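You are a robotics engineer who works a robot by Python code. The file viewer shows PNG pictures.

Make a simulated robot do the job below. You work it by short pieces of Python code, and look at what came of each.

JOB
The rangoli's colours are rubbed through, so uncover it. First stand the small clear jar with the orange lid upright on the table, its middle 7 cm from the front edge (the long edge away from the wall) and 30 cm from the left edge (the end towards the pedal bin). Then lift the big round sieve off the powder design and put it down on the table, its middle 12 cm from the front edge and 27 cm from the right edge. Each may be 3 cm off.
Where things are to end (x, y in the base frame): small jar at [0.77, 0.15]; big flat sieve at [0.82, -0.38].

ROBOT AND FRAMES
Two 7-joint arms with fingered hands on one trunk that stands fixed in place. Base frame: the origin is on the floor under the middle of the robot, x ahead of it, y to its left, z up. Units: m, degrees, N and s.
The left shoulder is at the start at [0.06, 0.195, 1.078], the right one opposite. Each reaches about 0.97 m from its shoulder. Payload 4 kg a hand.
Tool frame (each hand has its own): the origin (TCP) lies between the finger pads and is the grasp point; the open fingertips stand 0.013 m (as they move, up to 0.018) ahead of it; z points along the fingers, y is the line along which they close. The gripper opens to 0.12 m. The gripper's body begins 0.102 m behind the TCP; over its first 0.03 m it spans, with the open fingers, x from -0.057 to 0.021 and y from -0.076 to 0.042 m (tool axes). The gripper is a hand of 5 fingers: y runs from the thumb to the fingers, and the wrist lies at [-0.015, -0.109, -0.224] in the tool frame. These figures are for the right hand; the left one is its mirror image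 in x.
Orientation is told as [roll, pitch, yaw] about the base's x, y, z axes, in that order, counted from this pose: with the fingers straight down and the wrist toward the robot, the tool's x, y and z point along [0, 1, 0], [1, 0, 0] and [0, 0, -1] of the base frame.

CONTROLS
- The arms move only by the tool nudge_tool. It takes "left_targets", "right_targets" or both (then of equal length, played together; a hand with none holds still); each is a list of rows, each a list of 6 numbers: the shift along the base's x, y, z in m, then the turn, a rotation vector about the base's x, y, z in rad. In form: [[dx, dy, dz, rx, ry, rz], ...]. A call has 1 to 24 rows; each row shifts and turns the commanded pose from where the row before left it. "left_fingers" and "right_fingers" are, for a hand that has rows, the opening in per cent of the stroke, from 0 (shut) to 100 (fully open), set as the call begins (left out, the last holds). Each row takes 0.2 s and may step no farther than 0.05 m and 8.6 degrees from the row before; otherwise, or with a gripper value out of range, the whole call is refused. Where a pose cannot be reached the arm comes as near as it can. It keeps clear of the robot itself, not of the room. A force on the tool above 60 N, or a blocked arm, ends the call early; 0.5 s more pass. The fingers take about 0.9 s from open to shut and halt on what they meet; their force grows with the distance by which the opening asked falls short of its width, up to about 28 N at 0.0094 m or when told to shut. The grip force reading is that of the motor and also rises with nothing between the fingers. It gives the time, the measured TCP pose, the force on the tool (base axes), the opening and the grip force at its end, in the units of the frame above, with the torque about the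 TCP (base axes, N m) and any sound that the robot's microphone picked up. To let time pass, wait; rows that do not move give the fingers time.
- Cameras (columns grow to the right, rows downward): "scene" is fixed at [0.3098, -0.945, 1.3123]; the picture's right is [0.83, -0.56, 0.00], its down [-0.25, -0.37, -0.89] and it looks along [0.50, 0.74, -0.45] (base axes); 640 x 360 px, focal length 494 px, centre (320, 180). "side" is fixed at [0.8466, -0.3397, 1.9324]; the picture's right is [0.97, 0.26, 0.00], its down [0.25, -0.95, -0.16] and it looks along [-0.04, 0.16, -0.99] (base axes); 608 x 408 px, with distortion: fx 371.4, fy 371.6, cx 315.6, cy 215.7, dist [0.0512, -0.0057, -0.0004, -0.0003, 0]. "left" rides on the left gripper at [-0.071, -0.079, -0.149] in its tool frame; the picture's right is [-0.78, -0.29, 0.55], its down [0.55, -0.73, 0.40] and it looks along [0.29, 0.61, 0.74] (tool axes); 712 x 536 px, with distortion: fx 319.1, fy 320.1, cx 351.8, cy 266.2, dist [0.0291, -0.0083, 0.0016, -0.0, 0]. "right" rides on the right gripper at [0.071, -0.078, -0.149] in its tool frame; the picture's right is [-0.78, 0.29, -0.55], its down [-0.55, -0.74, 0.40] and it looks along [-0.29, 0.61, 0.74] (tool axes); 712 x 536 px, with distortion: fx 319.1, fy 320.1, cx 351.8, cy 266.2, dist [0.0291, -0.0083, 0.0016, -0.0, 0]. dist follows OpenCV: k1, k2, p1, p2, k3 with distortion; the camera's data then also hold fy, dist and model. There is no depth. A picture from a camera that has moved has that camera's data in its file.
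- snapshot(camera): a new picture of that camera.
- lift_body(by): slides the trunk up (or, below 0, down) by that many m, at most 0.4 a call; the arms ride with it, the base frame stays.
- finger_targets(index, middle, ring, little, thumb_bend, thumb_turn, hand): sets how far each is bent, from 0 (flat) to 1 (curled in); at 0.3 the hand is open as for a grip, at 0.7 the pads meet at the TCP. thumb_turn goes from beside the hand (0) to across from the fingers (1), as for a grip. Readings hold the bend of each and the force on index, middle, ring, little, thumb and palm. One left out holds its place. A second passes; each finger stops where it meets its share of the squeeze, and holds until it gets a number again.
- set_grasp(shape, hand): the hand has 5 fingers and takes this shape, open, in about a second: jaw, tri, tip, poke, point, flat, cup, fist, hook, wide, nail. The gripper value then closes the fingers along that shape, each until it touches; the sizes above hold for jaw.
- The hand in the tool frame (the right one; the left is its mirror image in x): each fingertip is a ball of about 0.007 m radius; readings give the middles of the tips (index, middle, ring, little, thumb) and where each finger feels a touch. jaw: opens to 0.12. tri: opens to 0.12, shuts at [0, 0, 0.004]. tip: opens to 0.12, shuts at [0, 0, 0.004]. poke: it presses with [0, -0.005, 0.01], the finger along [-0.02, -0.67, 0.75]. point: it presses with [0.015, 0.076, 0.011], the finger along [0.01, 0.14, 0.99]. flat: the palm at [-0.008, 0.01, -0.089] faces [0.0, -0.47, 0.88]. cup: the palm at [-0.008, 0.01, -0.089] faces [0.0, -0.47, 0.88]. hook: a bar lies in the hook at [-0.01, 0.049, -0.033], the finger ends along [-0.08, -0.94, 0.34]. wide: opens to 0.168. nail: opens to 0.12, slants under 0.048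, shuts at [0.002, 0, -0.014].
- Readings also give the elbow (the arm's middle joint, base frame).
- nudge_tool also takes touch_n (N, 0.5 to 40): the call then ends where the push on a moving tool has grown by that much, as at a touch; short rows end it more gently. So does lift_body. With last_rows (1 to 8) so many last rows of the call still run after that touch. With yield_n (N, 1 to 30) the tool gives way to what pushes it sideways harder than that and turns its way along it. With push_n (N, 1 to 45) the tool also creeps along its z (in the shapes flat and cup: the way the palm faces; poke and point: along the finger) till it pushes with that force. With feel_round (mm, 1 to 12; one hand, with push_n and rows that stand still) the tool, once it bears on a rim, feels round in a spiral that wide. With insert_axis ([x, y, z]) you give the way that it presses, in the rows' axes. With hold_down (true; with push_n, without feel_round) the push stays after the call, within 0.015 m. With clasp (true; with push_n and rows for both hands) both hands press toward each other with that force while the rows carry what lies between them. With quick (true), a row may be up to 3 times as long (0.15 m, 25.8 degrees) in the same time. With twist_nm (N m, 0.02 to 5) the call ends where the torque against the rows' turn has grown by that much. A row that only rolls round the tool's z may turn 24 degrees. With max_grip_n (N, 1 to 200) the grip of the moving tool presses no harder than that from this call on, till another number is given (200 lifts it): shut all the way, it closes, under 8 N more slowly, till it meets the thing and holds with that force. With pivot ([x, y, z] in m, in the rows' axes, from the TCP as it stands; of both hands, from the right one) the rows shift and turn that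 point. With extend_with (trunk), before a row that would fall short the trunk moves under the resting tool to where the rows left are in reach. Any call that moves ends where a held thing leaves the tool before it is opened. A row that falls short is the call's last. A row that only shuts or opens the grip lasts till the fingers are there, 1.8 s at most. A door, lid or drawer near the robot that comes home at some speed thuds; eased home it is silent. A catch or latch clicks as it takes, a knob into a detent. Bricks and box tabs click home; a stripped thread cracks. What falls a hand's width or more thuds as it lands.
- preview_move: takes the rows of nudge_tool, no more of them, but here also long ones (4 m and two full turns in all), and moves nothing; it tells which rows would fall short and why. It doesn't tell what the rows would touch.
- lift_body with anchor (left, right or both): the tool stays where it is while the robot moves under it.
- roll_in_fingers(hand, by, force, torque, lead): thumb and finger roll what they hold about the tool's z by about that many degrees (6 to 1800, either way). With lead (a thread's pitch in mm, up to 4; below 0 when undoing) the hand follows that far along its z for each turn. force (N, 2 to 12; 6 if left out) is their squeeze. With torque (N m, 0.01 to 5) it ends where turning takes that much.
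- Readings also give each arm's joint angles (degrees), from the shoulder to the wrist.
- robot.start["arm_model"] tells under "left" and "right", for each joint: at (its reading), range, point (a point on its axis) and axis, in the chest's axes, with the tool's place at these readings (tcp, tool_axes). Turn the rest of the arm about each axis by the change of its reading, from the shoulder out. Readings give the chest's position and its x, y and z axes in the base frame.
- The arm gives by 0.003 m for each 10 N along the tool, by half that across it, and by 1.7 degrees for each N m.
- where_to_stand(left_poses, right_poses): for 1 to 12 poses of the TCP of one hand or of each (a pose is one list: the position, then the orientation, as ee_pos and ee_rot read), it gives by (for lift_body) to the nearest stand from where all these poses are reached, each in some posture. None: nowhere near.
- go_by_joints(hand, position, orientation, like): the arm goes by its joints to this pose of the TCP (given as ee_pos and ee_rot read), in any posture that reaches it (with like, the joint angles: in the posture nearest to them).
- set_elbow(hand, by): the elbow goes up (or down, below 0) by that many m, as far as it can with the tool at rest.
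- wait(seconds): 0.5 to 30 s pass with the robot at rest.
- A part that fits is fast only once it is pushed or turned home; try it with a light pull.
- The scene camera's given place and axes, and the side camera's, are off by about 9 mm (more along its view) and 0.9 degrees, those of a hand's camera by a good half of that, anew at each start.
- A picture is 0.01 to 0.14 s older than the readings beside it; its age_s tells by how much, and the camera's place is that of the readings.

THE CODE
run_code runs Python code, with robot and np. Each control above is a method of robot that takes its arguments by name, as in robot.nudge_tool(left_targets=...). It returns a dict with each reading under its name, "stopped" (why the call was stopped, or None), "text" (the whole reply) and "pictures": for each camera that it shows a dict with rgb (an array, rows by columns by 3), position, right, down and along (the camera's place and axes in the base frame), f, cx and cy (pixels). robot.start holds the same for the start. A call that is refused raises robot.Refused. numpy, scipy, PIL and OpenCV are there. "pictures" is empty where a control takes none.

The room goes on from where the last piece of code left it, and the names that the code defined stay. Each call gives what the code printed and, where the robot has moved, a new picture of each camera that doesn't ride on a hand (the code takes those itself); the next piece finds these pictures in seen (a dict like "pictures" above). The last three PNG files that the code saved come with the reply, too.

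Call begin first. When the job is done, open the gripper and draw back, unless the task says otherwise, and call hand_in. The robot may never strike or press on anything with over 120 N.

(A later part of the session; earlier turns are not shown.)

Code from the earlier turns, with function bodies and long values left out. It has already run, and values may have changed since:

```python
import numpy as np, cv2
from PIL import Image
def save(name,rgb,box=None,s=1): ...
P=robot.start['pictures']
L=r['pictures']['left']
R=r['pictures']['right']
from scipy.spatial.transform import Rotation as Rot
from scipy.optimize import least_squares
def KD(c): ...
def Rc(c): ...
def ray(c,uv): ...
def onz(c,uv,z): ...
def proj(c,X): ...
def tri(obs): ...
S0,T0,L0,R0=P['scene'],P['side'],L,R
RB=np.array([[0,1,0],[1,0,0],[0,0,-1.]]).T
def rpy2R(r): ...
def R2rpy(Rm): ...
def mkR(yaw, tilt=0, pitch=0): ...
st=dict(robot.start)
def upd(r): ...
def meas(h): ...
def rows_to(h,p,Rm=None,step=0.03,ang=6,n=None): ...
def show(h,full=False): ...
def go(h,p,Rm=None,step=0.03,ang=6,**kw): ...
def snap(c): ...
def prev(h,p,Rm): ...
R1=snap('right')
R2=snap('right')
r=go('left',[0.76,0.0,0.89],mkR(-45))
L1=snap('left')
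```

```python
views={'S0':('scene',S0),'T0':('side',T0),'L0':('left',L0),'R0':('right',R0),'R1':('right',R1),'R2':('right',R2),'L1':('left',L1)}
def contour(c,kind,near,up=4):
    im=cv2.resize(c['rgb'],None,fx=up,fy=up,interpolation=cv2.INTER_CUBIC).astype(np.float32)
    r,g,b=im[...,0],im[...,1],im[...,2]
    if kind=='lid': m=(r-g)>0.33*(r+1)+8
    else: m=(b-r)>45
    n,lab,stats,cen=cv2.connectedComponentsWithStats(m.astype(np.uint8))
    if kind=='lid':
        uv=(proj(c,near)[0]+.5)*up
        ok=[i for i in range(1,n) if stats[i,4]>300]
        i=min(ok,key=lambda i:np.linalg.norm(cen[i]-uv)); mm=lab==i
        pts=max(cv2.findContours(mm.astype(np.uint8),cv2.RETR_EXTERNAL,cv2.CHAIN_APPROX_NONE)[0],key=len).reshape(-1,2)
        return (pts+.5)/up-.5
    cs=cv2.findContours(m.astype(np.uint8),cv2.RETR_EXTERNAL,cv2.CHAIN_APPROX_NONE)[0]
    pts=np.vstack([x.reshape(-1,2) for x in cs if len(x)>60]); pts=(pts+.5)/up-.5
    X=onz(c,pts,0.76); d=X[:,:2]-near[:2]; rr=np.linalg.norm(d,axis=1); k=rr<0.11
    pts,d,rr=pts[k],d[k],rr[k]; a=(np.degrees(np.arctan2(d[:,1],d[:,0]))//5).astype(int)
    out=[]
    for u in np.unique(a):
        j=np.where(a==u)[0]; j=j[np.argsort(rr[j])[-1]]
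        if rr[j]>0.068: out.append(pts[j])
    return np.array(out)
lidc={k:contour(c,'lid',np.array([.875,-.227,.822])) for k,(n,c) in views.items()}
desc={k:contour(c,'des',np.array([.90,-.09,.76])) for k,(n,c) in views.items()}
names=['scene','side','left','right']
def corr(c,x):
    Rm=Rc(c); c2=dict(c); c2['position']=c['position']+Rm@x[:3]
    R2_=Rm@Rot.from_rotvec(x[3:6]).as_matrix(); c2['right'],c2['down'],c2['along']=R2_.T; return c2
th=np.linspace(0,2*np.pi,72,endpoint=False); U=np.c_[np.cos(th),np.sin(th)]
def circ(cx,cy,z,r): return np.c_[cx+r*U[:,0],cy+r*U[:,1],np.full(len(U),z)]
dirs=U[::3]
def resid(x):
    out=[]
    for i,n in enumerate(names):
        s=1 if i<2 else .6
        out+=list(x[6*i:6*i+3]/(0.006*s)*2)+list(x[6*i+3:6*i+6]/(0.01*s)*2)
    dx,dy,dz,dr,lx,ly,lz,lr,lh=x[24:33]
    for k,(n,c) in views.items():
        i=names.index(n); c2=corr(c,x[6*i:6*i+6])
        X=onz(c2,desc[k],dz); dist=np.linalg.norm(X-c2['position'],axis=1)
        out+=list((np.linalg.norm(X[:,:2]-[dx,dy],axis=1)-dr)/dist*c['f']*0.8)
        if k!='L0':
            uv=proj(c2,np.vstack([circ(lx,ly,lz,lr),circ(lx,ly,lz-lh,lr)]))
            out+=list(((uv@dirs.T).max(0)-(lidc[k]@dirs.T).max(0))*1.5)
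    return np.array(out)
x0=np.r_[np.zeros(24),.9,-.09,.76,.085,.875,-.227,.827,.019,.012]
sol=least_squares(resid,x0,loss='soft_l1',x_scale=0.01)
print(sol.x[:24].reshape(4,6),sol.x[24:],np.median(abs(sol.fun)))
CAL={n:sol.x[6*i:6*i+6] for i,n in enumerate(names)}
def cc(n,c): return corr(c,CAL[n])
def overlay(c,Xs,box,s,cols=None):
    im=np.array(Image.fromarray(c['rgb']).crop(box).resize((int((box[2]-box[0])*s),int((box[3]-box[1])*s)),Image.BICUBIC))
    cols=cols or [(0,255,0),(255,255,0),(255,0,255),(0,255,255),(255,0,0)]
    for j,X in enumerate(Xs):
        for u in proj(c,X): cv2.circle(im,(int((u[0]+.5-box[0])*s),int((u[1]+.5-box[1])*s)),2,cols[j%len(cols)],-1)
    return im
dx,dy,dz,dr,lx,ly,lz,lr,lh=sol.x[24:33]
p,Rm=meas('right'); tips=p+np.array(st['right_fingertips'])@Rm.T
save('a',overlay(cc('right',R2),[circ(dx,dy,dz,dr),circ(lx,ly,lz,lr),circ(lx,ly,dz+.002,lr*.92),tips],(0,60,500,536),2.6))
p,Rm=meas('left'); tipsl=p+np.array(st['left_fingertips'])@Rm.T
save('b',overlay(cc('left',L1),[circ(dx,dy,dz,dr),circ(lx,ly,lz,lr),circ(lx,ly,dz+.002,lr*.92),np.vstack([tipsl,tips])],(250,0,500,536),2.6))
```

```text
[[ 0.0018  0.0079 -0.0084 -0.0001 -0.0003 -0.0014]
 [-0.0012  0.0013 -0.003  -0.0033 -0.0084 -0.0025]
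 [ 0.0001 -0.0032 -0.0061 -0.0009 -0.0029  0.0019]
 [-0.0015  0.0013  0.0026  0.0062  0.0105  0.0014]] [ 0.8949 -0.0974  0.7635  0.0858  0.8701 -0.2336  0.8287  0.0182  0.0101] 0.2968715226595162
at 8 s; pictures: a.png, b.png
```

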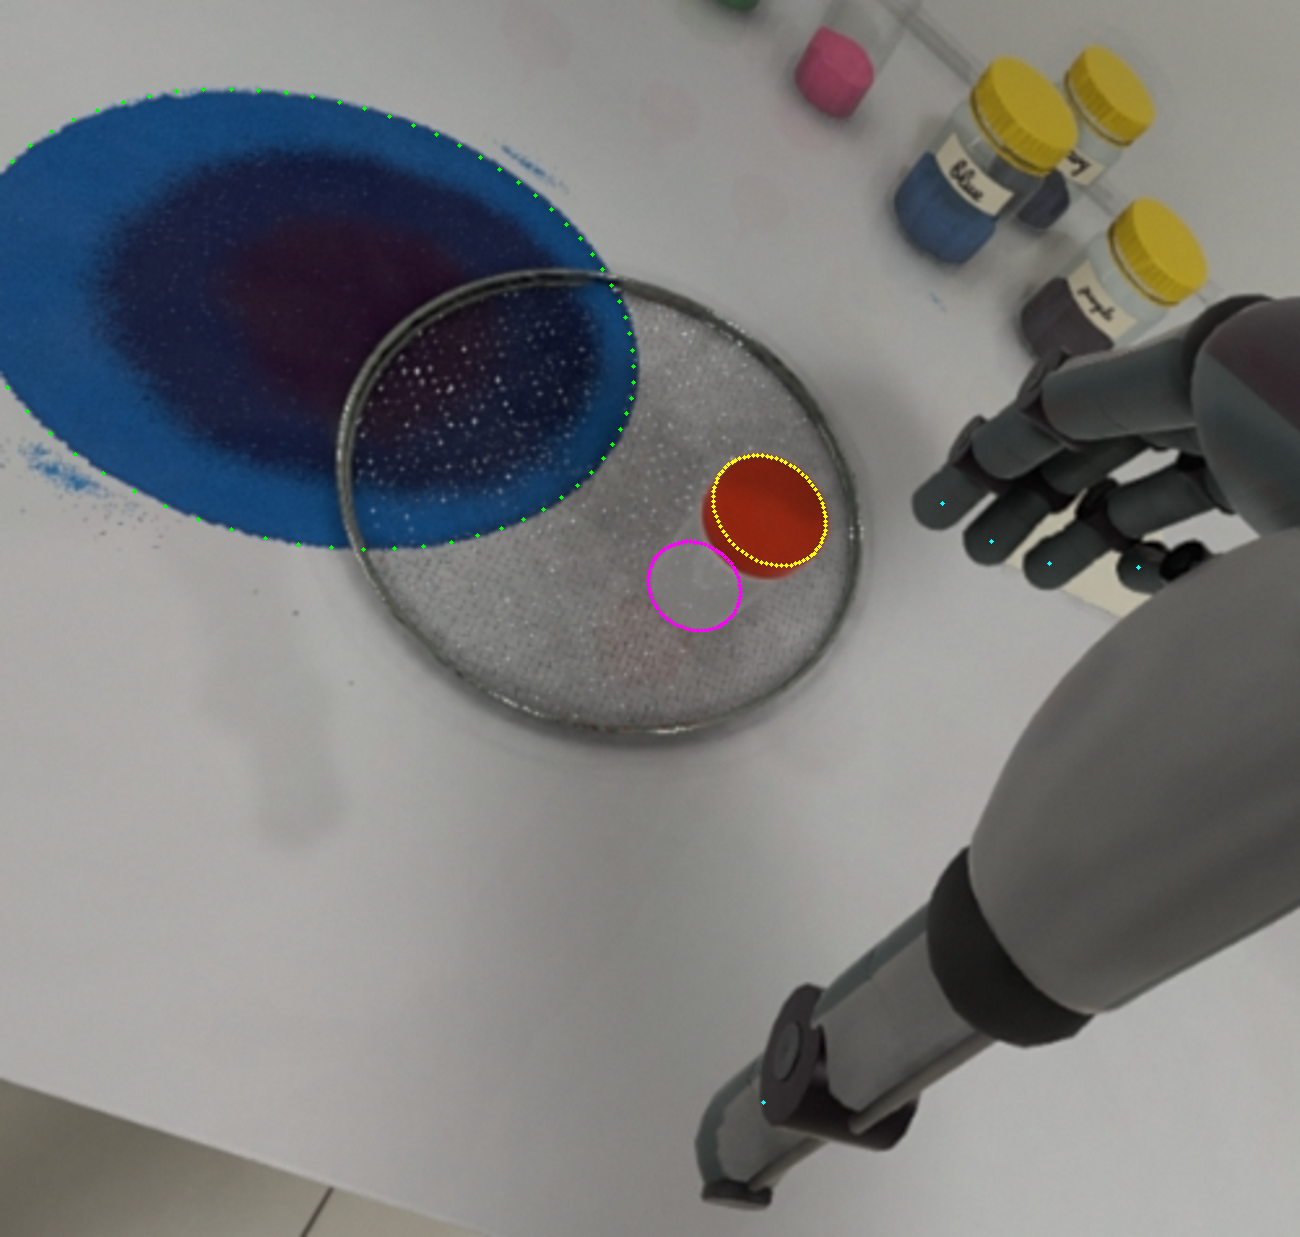

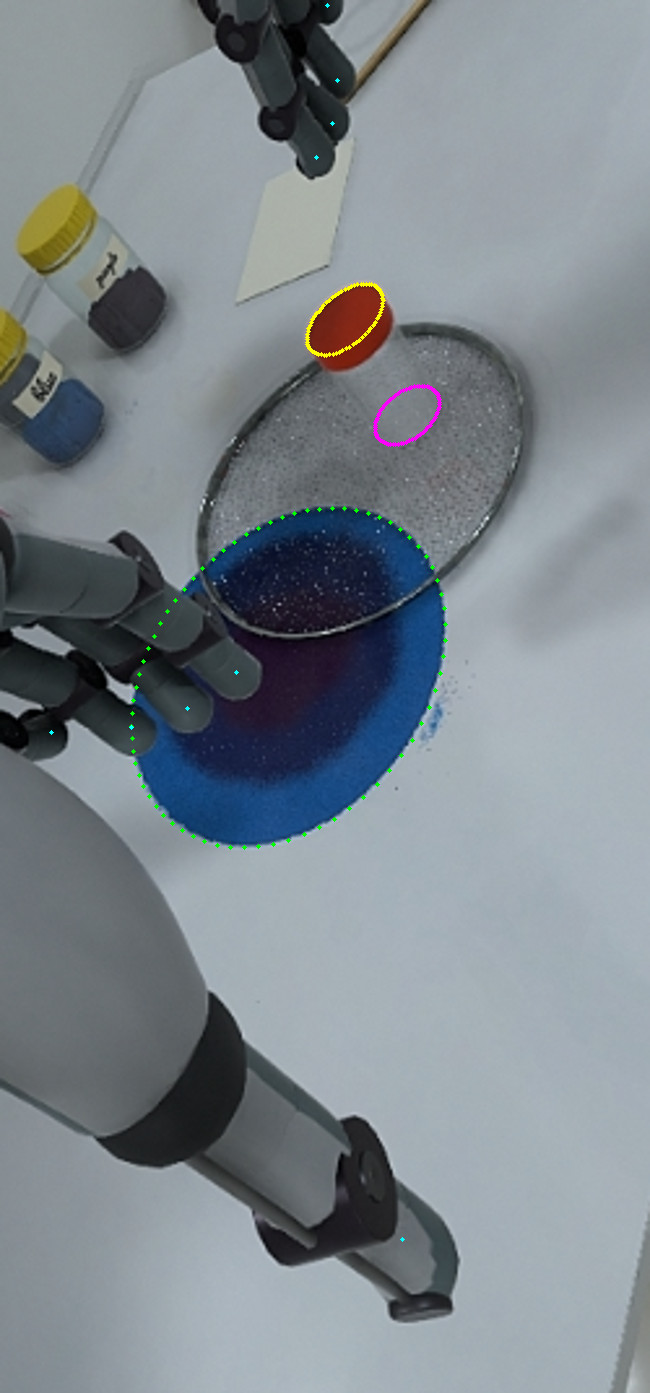

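```python
J=np.array([lx,ly])
prev('right',[0.89,-0.231,0.815],mkR(0))
prev('right',[0.87,-0.231,0.88],mkR(0))
prev('right',[0.77,0.15,0.815],mkR(15))
r=upd(robot.set_grasp(shape='tri',hand='right')); show('right',True)
r=go('right',[J[0],J[1]+0.002,0.865],mkR(0),step=0.015,right_fingers=62); show('right',True)
R3=snap('right'); L2=snap('left')
def tipsw(h):
    p,Rm=meas(h); return p+np.array(st[h+'_fingertips'])@Rm.T
print(tipsw('right'))
save('a',overlay(cc('right',R3),[circ(lx,ly,lz,lr),tipsw('right')],(150,150,550,536),2.6))
save('b',overlay(cc('left',L2),[circ(lx,ly,lz,lr),tipsw('right')],(280,0,500,260),4))
```

```text
every row is in reach
right fingertips at the last pose, as now bent (base frame): [[0.958, -0.224, 0.811], [0.958, -0.241, 0.811], [0.959, -0.258, 0.816], [0.96, -0.273, 0.834], [0.824, -0.231, 0.814]]
every row is in reach
right fingertips at the last pose, as now bent (base frame): [[0.938, -0.224, 0.876], [0.938, -0.241, 0.876], [0.939, -0.258, 0.881], [0.94, -0.273, 0.899], [0.804, -0.231, 0.878]]
right hand would fall short: row 3, 4 (row 3: the arm would meet the other arm; short by 0.068 m and 2.0 degrees; the last pose is in reach with the trunk moved by 0.05 m; with extend_with the robot looks for a place from which the rows are in reach)
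right fingertips at the last pose, as now bent (base frame): [[0.834, 0.173, 0.811], [0.838, 0.157, 0.811], [0.844, 0.141, 0.816], [0.849, 0.127, 0.834], [0.706, 0.132, 0.814]]
t 8.8 stopped None right ee_pos [0.7991, -0.2701, 0.884]; ee_rot [0.0, 0.0, -0.1]; force [-0.7, -0.7, -0.4]; wrist_torque [0.01, 0.05, 0.0]; finger_gap 0.12; grip_force 0.1; finger forces [0.1, 0.1, 0.0, 0.0, 0.0, 0.1]; bend [0.3, 0.3, 0.93, 0.93, 0.3, 0.97]; fingertips [[0.0092, 0.0662, 0.0053], [-0.0091, 0.0663, 0.0053], [-0.0245, -0.01, -0.0622], [-0.0386, -0.0124, -0.0686], [-0.0001, -0.0671, 0.0007]]; joint angles [23.1, 52.6, 31.1, 79.0, -80.2, 32.4, 45.7]; elbow [0.3386, -0.3537, 1.2213]
t 10.7 stopped None right ee_pos [0.8708, -0.2313, 0.865]; ee_rot [0.1, 0.1, -0.1]; force [0.0, -0.8, -0.1]; wrist_torque [0.03, 0.01, 0.01]; finger_gap 0.0743; grip_force 0.1; finger forces [0.0, 0.0, 0.1, 0.0, 0.0, 0.0]
t 10.7 stopped None right ee_pos [0.8708, -0.2313, 0.865]; ee_rot [0.1, 0.1, -0.1]; force [0.0, -0.8, -0.1]; wrist_torque [0.03, 0.01, 0.01]; finger_gap 0.0743; grip_force 0.1; finger forces [0.0, 0.0, 0.1, 0.0, 0.0, 0.0]; bend [0.45, 0.46, 0.95, 0.96, 0.45, 1.0]; fingertips [[0.0085, 0.0442, 0.0047], [-0.0088, 0.0444, 0.0048], [-0.0235, -0.0103, -0.0659], [-0.038, -0.0115, -0.0732], [-0.0001, -0.0451, 0.0039]]; joint angles [13.7, 70.0, 35.3, 49.1, -74.1, 41.4, 30.6]; elbow [0.3961, -0.282, 1.1445]
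[[ 0.915  -0.2229  0.8602]
 [ 0.9152 -0.2402  0.8601]
 [ 0.8606 -0.2549  0.9309]
 [ 0.8594 -0.2694  0.9382]
 [ 0.8257 -0.2313  0.8612]]
at 11 s; pictures: scene, side, a.png, b.png
```

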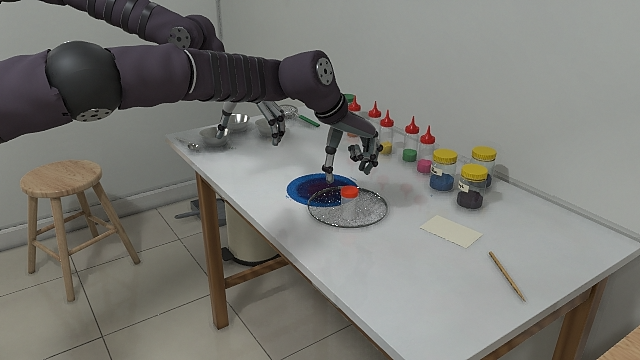

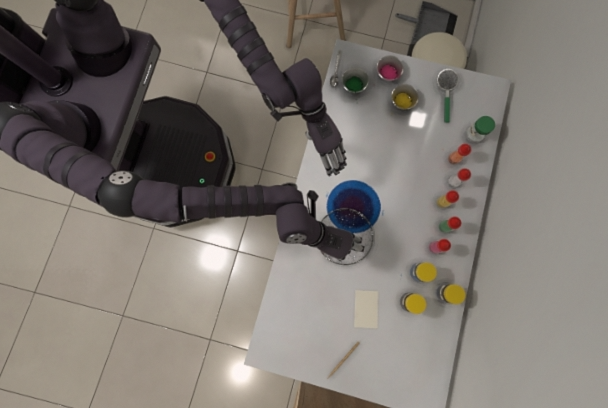

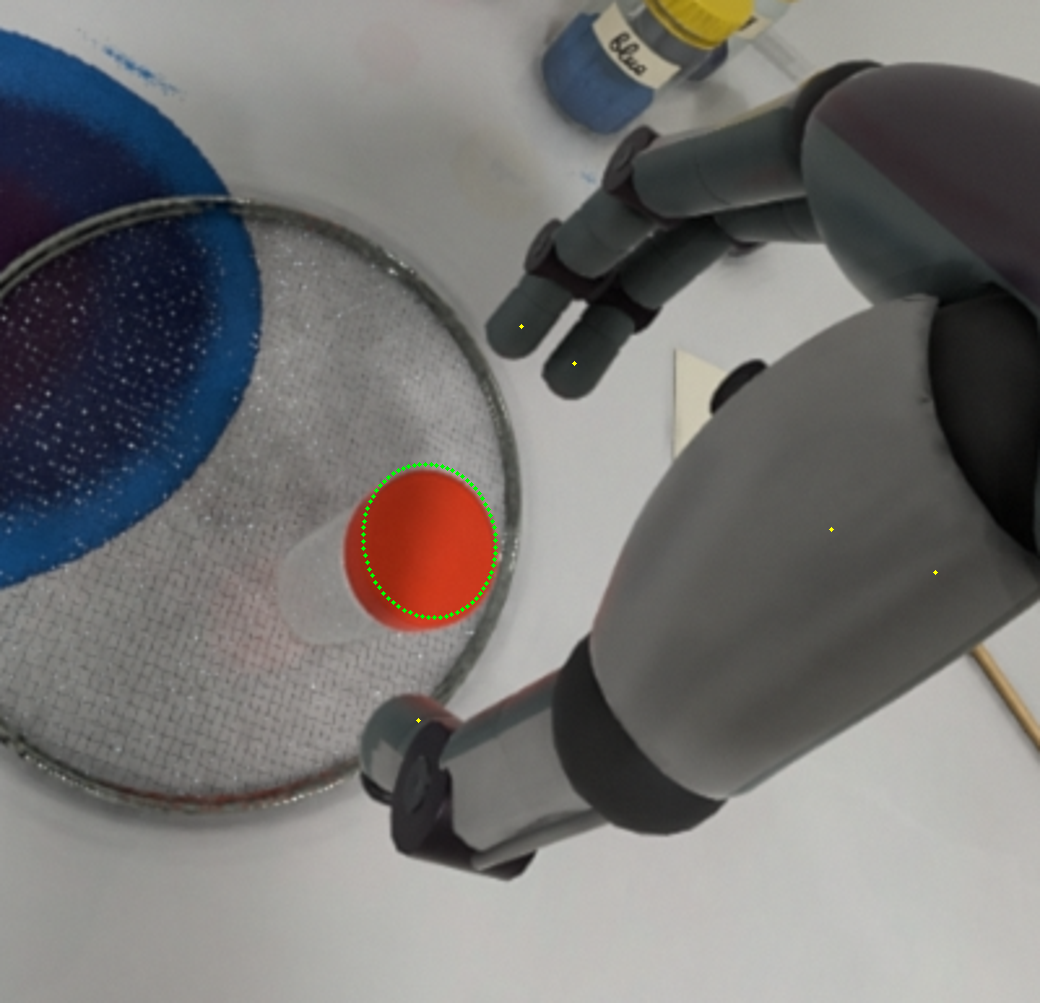

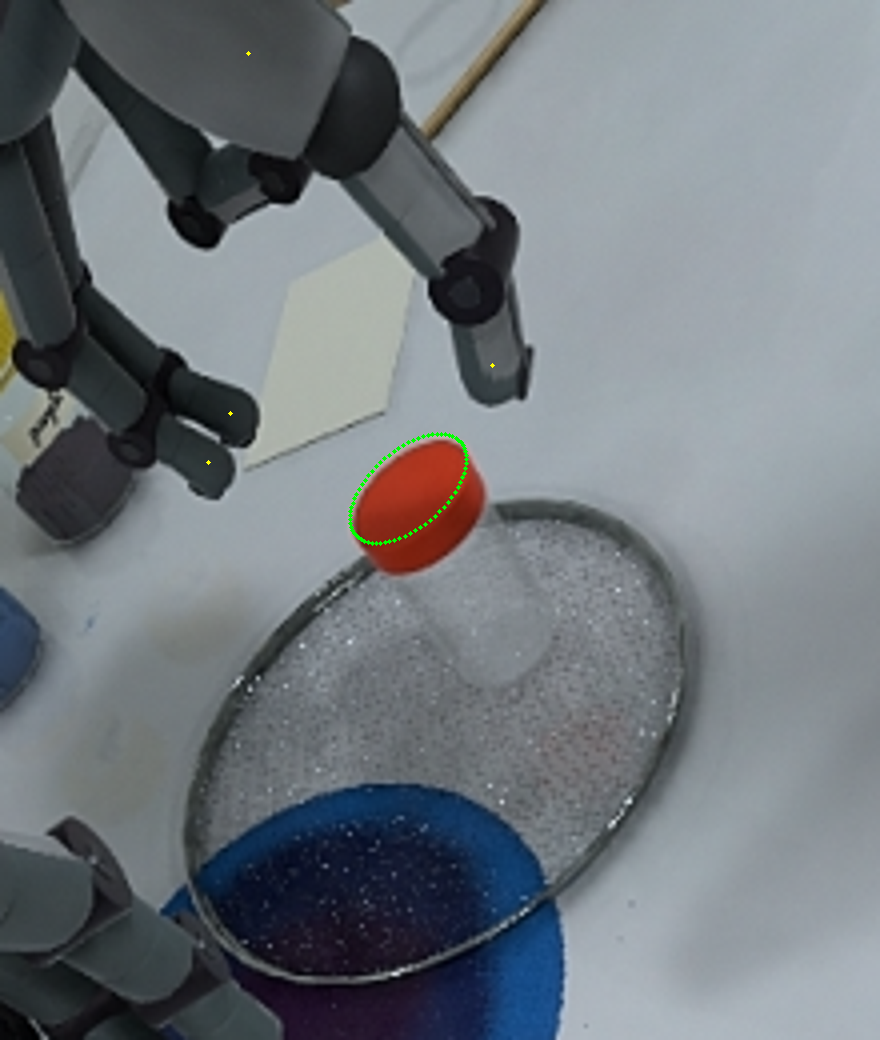

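```python
r=go('right',[0.8692,-0.2336,0.8265],mkR(0),step=0.008,touch_n=4,right_fingers=48); show('right',True)
R4=snap('right'); L3=snap('left')
print(tipsw('right'))
save('a',overlay(cc('right',R4),[circ(lx,ly,lz,lr),tipsw('right')],(230,220,470,460),4))
save('b',overlay(cc('left',L3),[circ(lx,ly,lz,lr),tipsw('right')],(320,60,460,200),6))
save('c',overlay(cc('scene',snap('scene')),[tipsw('right')],(300,150,400,240),8))
```

```text
t 13.0 stopped None right ee_pos [0.8703, -0.233, 0.8263]; ee_rot [-0.2, -0.1, 0.5]; force [-0.8, -0.3, 0.1]; wrist_torque [0.02, 0.02, 0.01]; finger_gap 0.0581; grip_force 0.0; finger forces [0.0, 0.0, 0.0, 0.0, 0.0, 0.1]
t 13.0 stopped None right ee_pos [0.8703, -0.233, 0.8263]; ee_rot [-0.2, -0.1, 0.5]; force [-0.8, -0.3, 0.1]; wrist_torque [0.02, 0.02, 0.01]; finger_gap 0.0581; grip_force 0.0; finger forces [0.0, 0.0, 0.0, 0.0, 0.0, 0.1]; bend [0.51, 0.51, 0.95, 0.96, 0.5, 1.0]; fingertips [[0.0092, 0.0356, 0.0051], [-0.0089, 0.0348, 0.0046], [-0.0235, -0.0103, -0.0659], [-0.0369, -0.0113, -0.0726], [-0.0002, -0.0376, 0.0038]]; joint angles [14.5, 72.3, 32.6, 49.9, -75.3, 37.2, 32.2]; elbow [0.3974, -0.284, 1.1264]
[[ 0.9058 -0.2235  0.8212]
 [ 0.9052 -0.2416  0.8218]
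 [ 0.8601 -0.2564  0.8923]
 [ 0.8592 -0.2697  0.899 ]
 [ 0.8327 -0.2335  0.8224]]
at 13 s; pictures: scene, side, a.png, b.png, c.png
```

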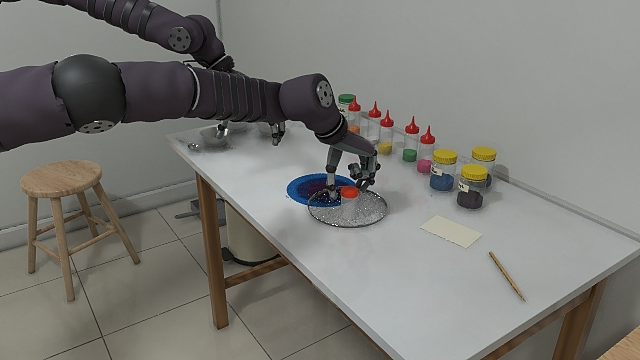

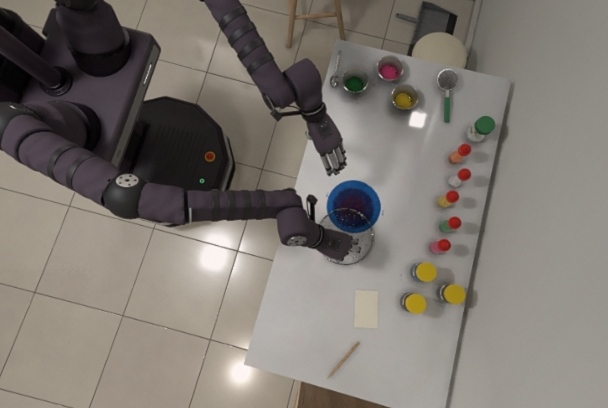

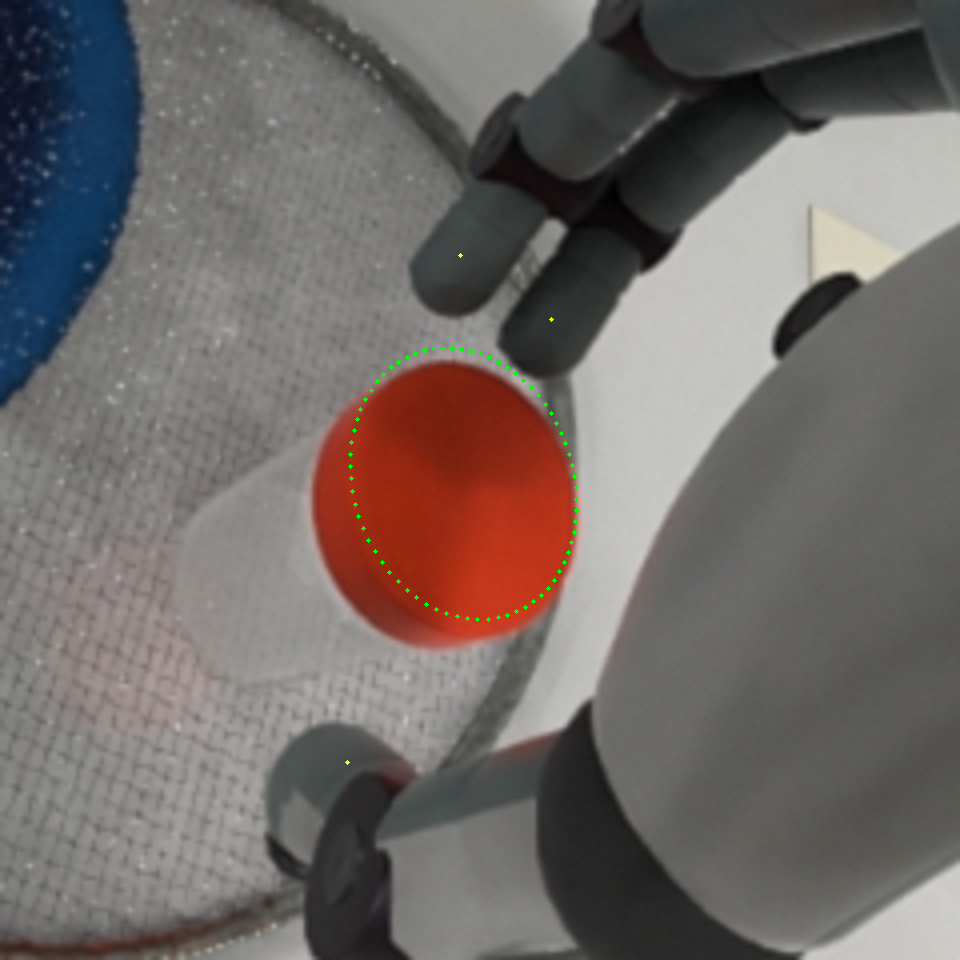

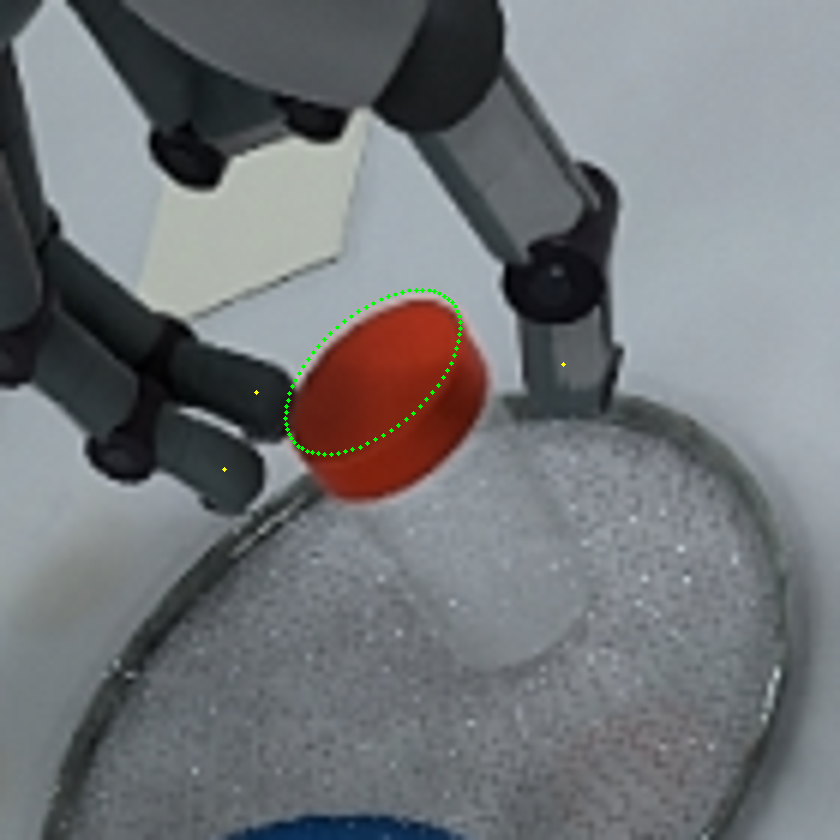

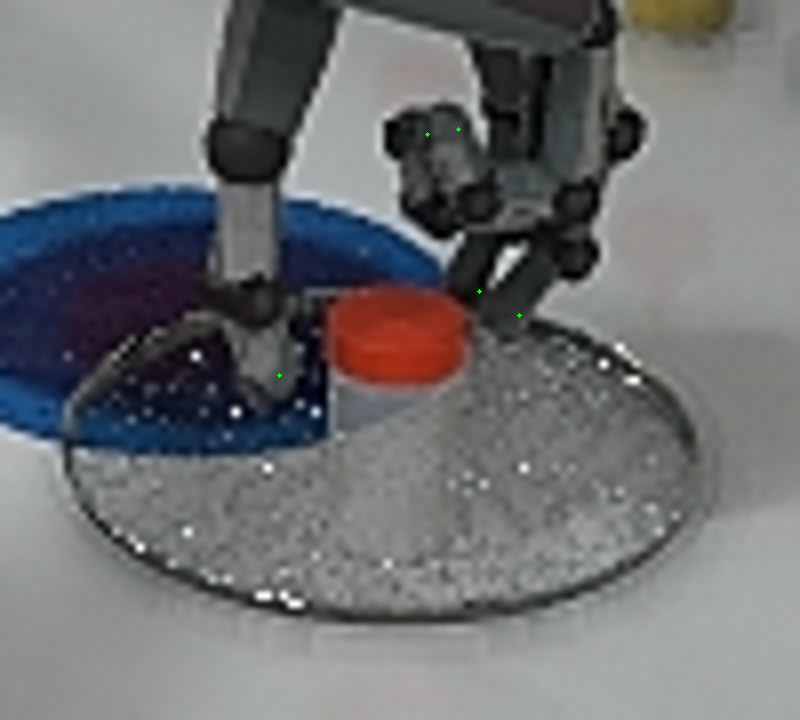

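```python
Z=[[0,0,0,0,0,0]]
r=upd(robot.nudge_tool(right_targets=Z*8,right_fingers=0,max_grip_n=6)); show('right',True); print([l for l in r['text'].split('\n') if 'touch' in l or 'sound' in l])
R5=snap('right'); L4=snap('left')
print(tipsw('right'))
save('a',overlay(cc('right',R5),[circ(lx,ly,lz,lr),tipsw('right')],(230,220,470,460),4))
save('b',overlay(cc('left',L4),[circ(lx,ly,lz,lr),tipsw('right')],(320,60,460,200),6))
```

```text
t 15.9 stopped None right ee_pos [0.8709, -0.2347, 0.8264]; ee_rot [-0.2, -0.1, 0.5]; force [-0.5, 0.3, 1.0]; wrist_torque [-0.01, -0.04, -0.01]; finger_gap 0.0289; grip_force 6.1; finger forces [3.7, 3.3, 0.1, 0.1, 6.6, 0.0]; bend [0.62, 0.62, 1.0, 1.0, 0.59, 1.0]; fingertips [[0.0093, 0.0174, 0.0046], [-0.0089, 0.0201, 0.0051], [-0.0245, -0.0064, -0.0785], [-0.0385, -0.0071, -0.0835], [0.0004, -0.0283, 0.0042]]; joint angles [14.6, 72.3, 32.6, 50.1, -75.3, 37.1, 32.3]; elbow [0.3974, -0.284, 1.1264]
['right_touch: [[0.0059, 0.0139, 0.0057], [-0.0069, 0.0152, 0.0051], -, -, [0.0, -0.0221, 0.0039]]']
[[ 0.8882 -0.2253  0.8218]
 [ 0.8911 -0.2434  0.8214]
 [ 0.8646 -0.259   0.905 ]
 [ 0.864  -0.273   0.91  ]
 [ 0.8426 -0.2346  0.8221]]
at 16 s; pictures: scene, side, a.png, b.png
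```

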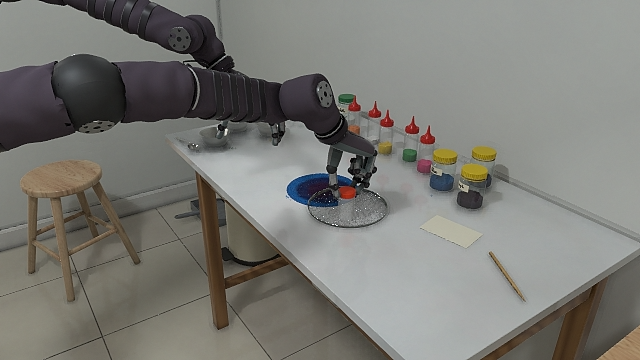

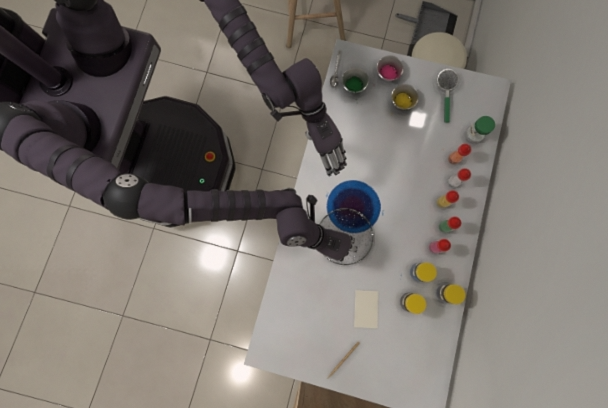

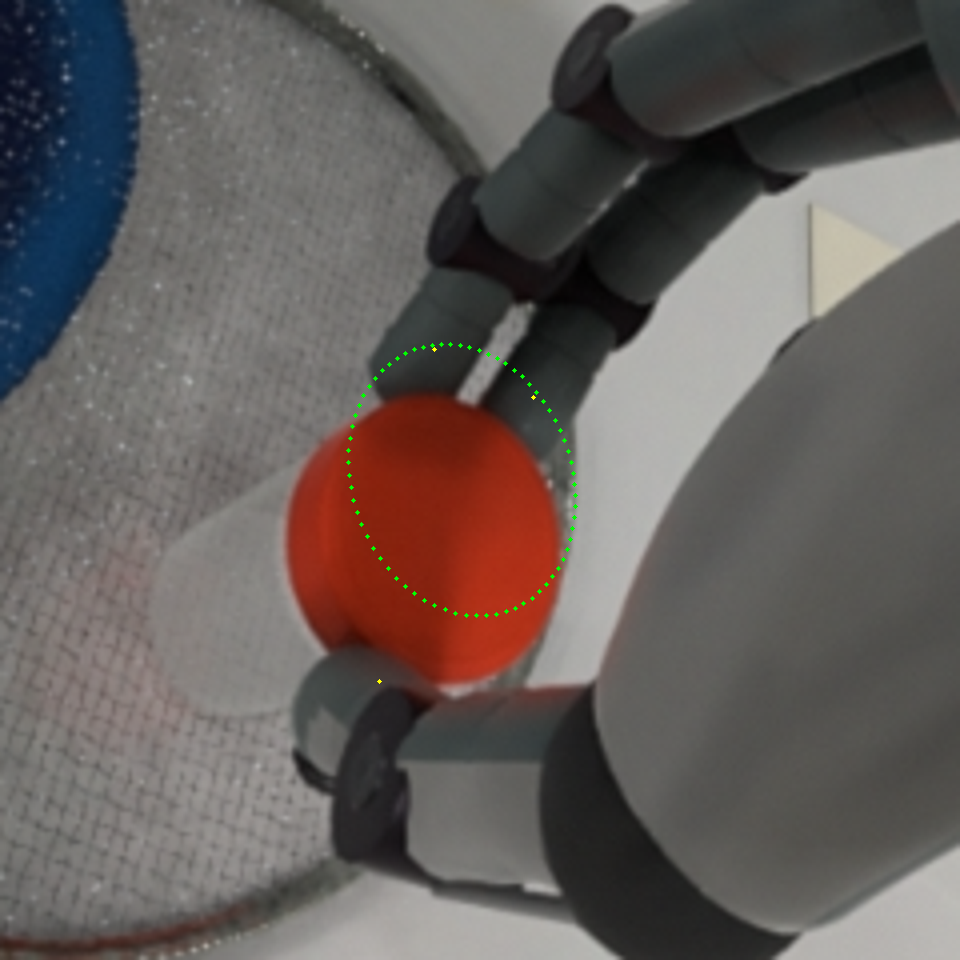

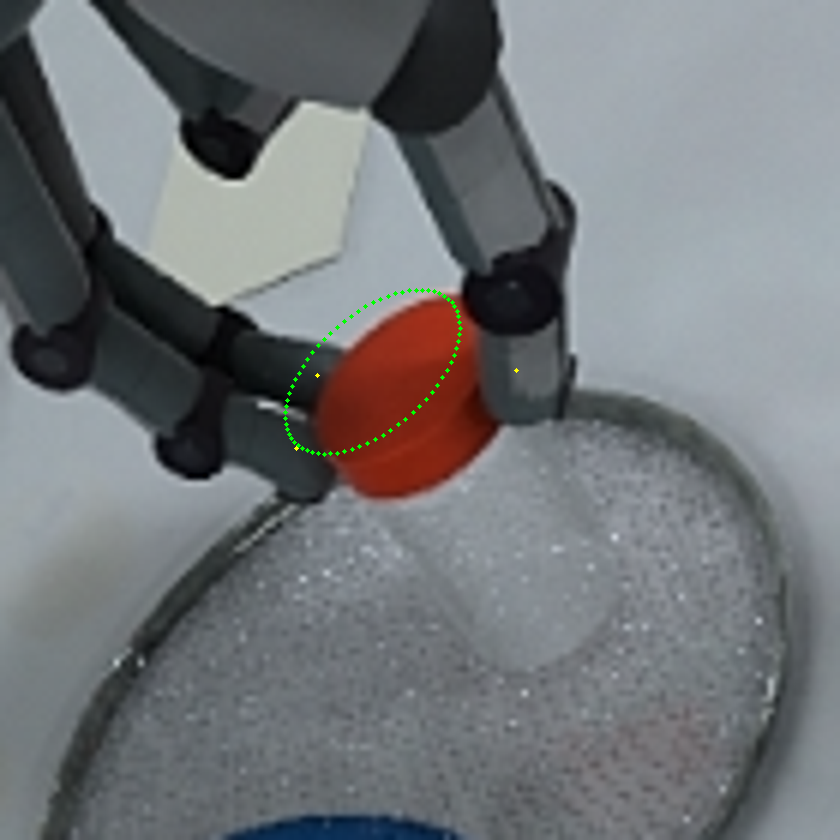

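```python
pg,Rg=meas('right')
r=upd(robot.nudge_tool(right_targets=[[0,0,0.004,0,0,0]]*4+[[0,0,0.01,0,0,0]]*6)); show('right')
R6=snap('right'); L5=snap('left')
save('a',R6['rgb'],(100,150,500,536),2.5)
save('b',L5['rgb'],(280,0,500,260),4)
```

```text
t 18.4 stopped None right ee_pos [0.869, -0.2326, 0.902]; ee_rot [-0.2, -0.1, 0.5]; force [-0.4, -0.1, -0.2]; wrist_torque [0.04, 0.04, -0.01]; finger_gap 0.0289; grip_force 6.1; finger forces [3.6, 3.3, 0.1, 0.1, 6.6, 0.0]
at 18 s; pictures: scene, side, a.png, b.png
```

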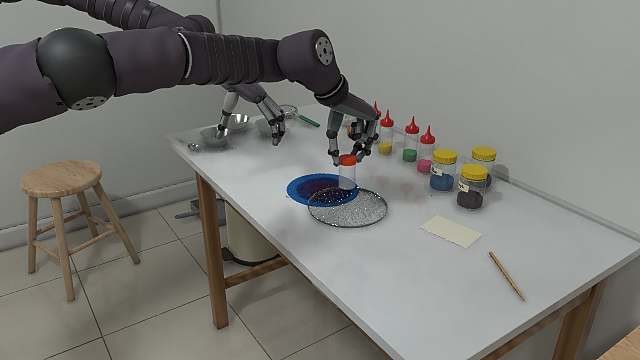

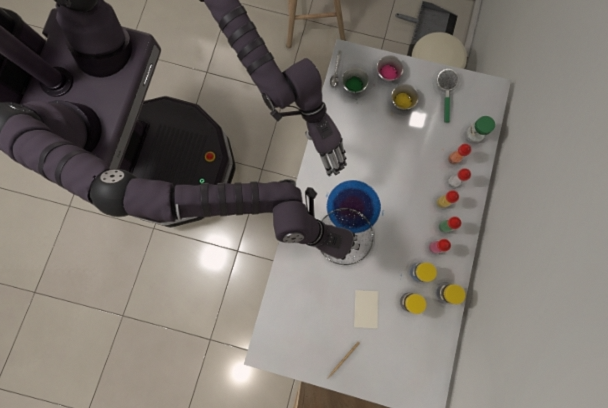

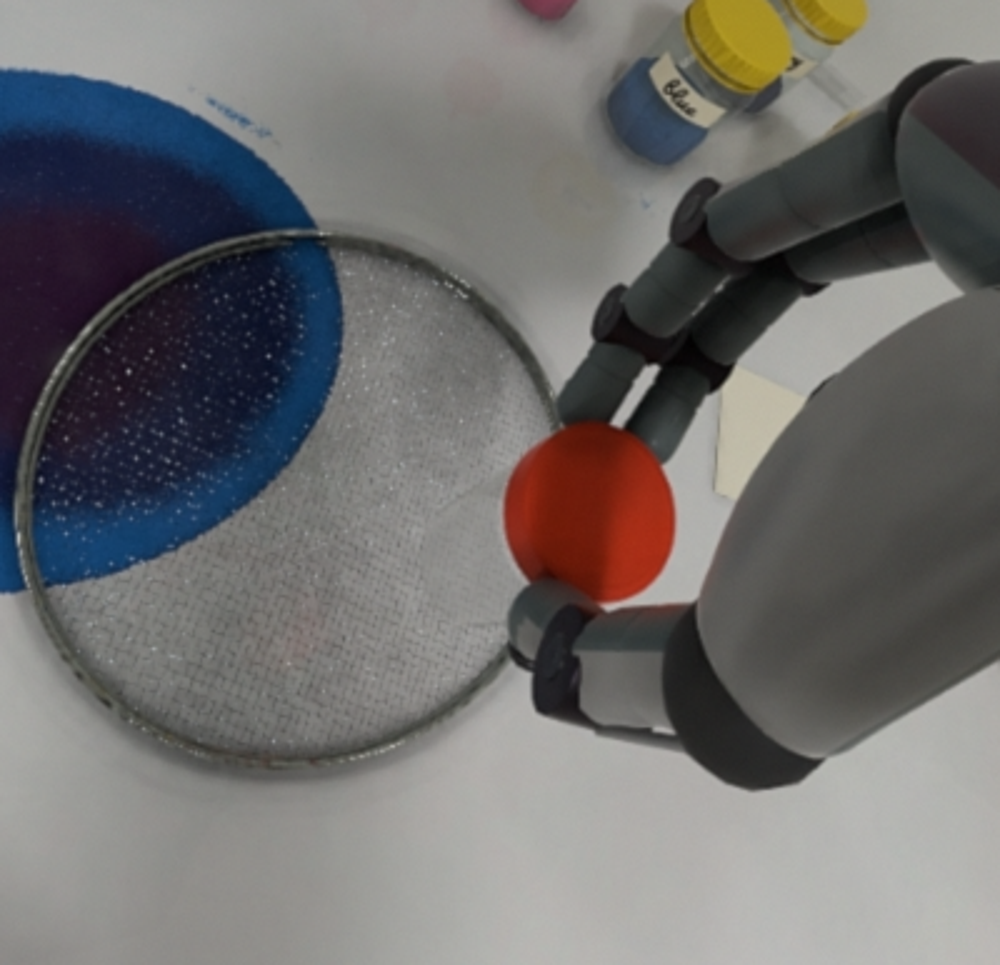

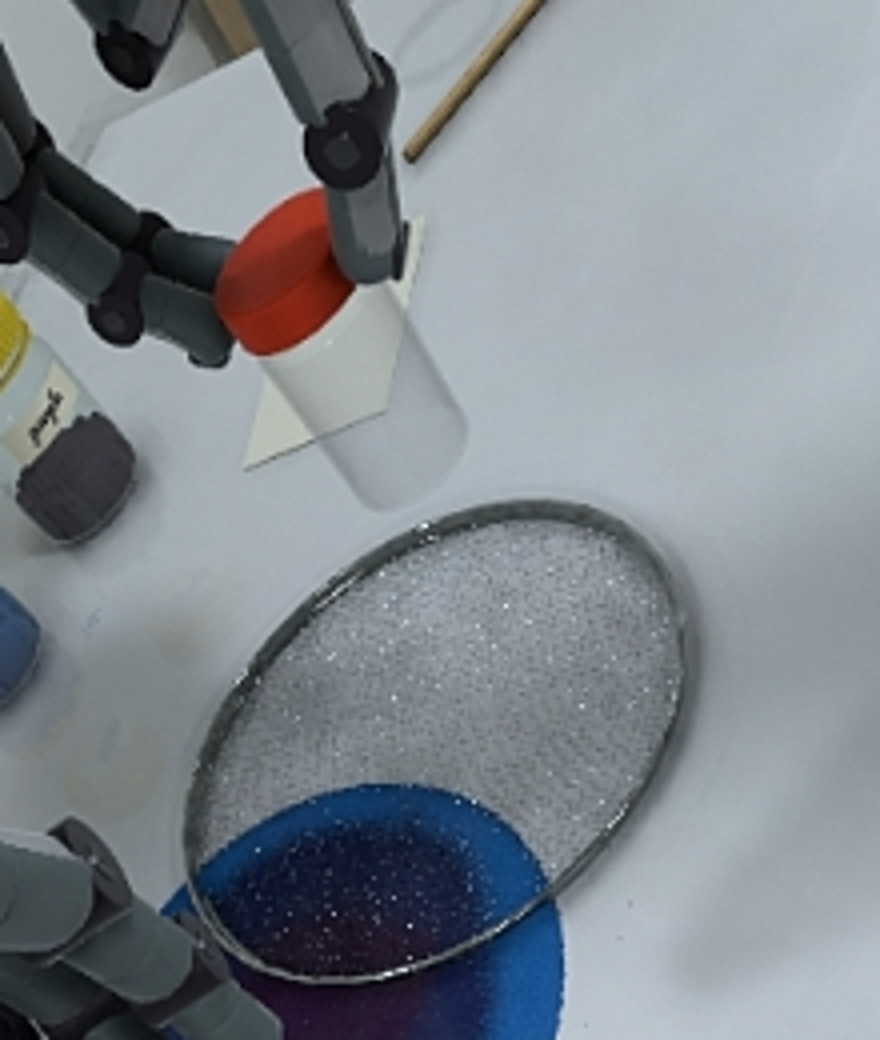

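```python
r=go('left',[0.68,0.15,1.0],mkR(-45))
r=go('left',[0.54,0.42,1.0],mkR(-55))
r=go('right',[0.775,-0.2,0.90],mkR(0),step=0.02)
Rp=mkR(20); pj=np.array([0.77,0.15,0.87])+Rp@np.array([0,0.004,0])
prev('right',pj,Rp)
r=go('right',pj,Rp,step=0.02); show('right',True)
R7=snap('right'); L6=snap('left')
save('a',R7['rgb'],None,1.5); save('b',L6['rgb'],None,1.5)
```

```text
t 20.3 stopped None left ee_pos [0.6793, 0.1498, 0.9995]; ee_rot [0.2, -0.1, -45.0]; force [-0.5, 0.4, 0.8]; wrist_torque [-0.01, 0.02, -0.02]; finger_gap 0.1197; grip_force 0.1; finger forces [0.1, 0.1, 0.1, 0.0, 0.0, 0.0]
t 23.0 stopped None left ee_pos [0.5416, 0.4214, 0.9982]; ee_rot [-0.2, 0.0, -55.1]; force [0.2, -0.5, -0.2]; wrist_torque [0.0, -0.04, 0.04]; finger_gap 0.1197; grip_force 0.2; finger forces [0.0, 0.0, 0.0, 0.0, 0.0, 0.0]
t 25.3 stopped None right ee_pos [0.775, -0.2008, 0.9006]; ee_rot [-0.1, 0.3, -0.1]; force [0.3, 0.0, 1.3]; wrist_torque [-0.01, -0.01, 0.01]; finger_gap 0.0283; grip_force 6.2; finger forces [3.6, 3.0, 0.0, 0.0, 6.1, 0.0]
every row is in reach
right fingertips at the last pose, as now bent (base frame): [[0.788, 0.165, 0.865], [0.796, 0.149, 0.864], [0.777, 0.124, 0.947], [0.781, 0.112, 0.953], [0.748, 0.141, 0.865]]
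t 29.4 stopped None right ee_pos [0.7743, 0.1515, 0.8679]; ee_rot [0.2, -0.1, 20.1]; force [-0.3, -0.8, 0.1]; wrist_torque [-0.04, -0.02, 0.0]; finger_gap 0.0283; grip_force 5.6; finger forces [3.5, 3.0, 0.0, 0.0, 6.1, 0.1]
t 29.4 stopped None right ee_pos [0.7743, 0.1515, 0.8679]; ee_rot [0.2, -0.1, 20.1]; force [-0.3, -0.8, 0.1]; wrist_torque [-0.04, -0.02, 0.0]; finger_gap 0.0283; grip_force 5.6; finger forces [3.5, 3.0, 0.0, 0.0, 6.1, 0.1]; bend [0.62, 0.61, 1.0, 1.0, 0.59, 1.0]; fingertips [[0.0093, 0.0174, 0.0046], [-0.0089, 0.0201, 0.0051], [-0.0245, -0.0064, -0.0785], [-0.0373, -0.0057, -0.0839], [0.0004, -0.0283, 0.0042]]; joint angles [-11.0, 74.7, 33.0, 61.3, -84.8, 41.5, 51.6]; elbow [0.3987, -0.1345, 1.1657]
at 29 s; pictures: scene, side, a.png, b.png
```

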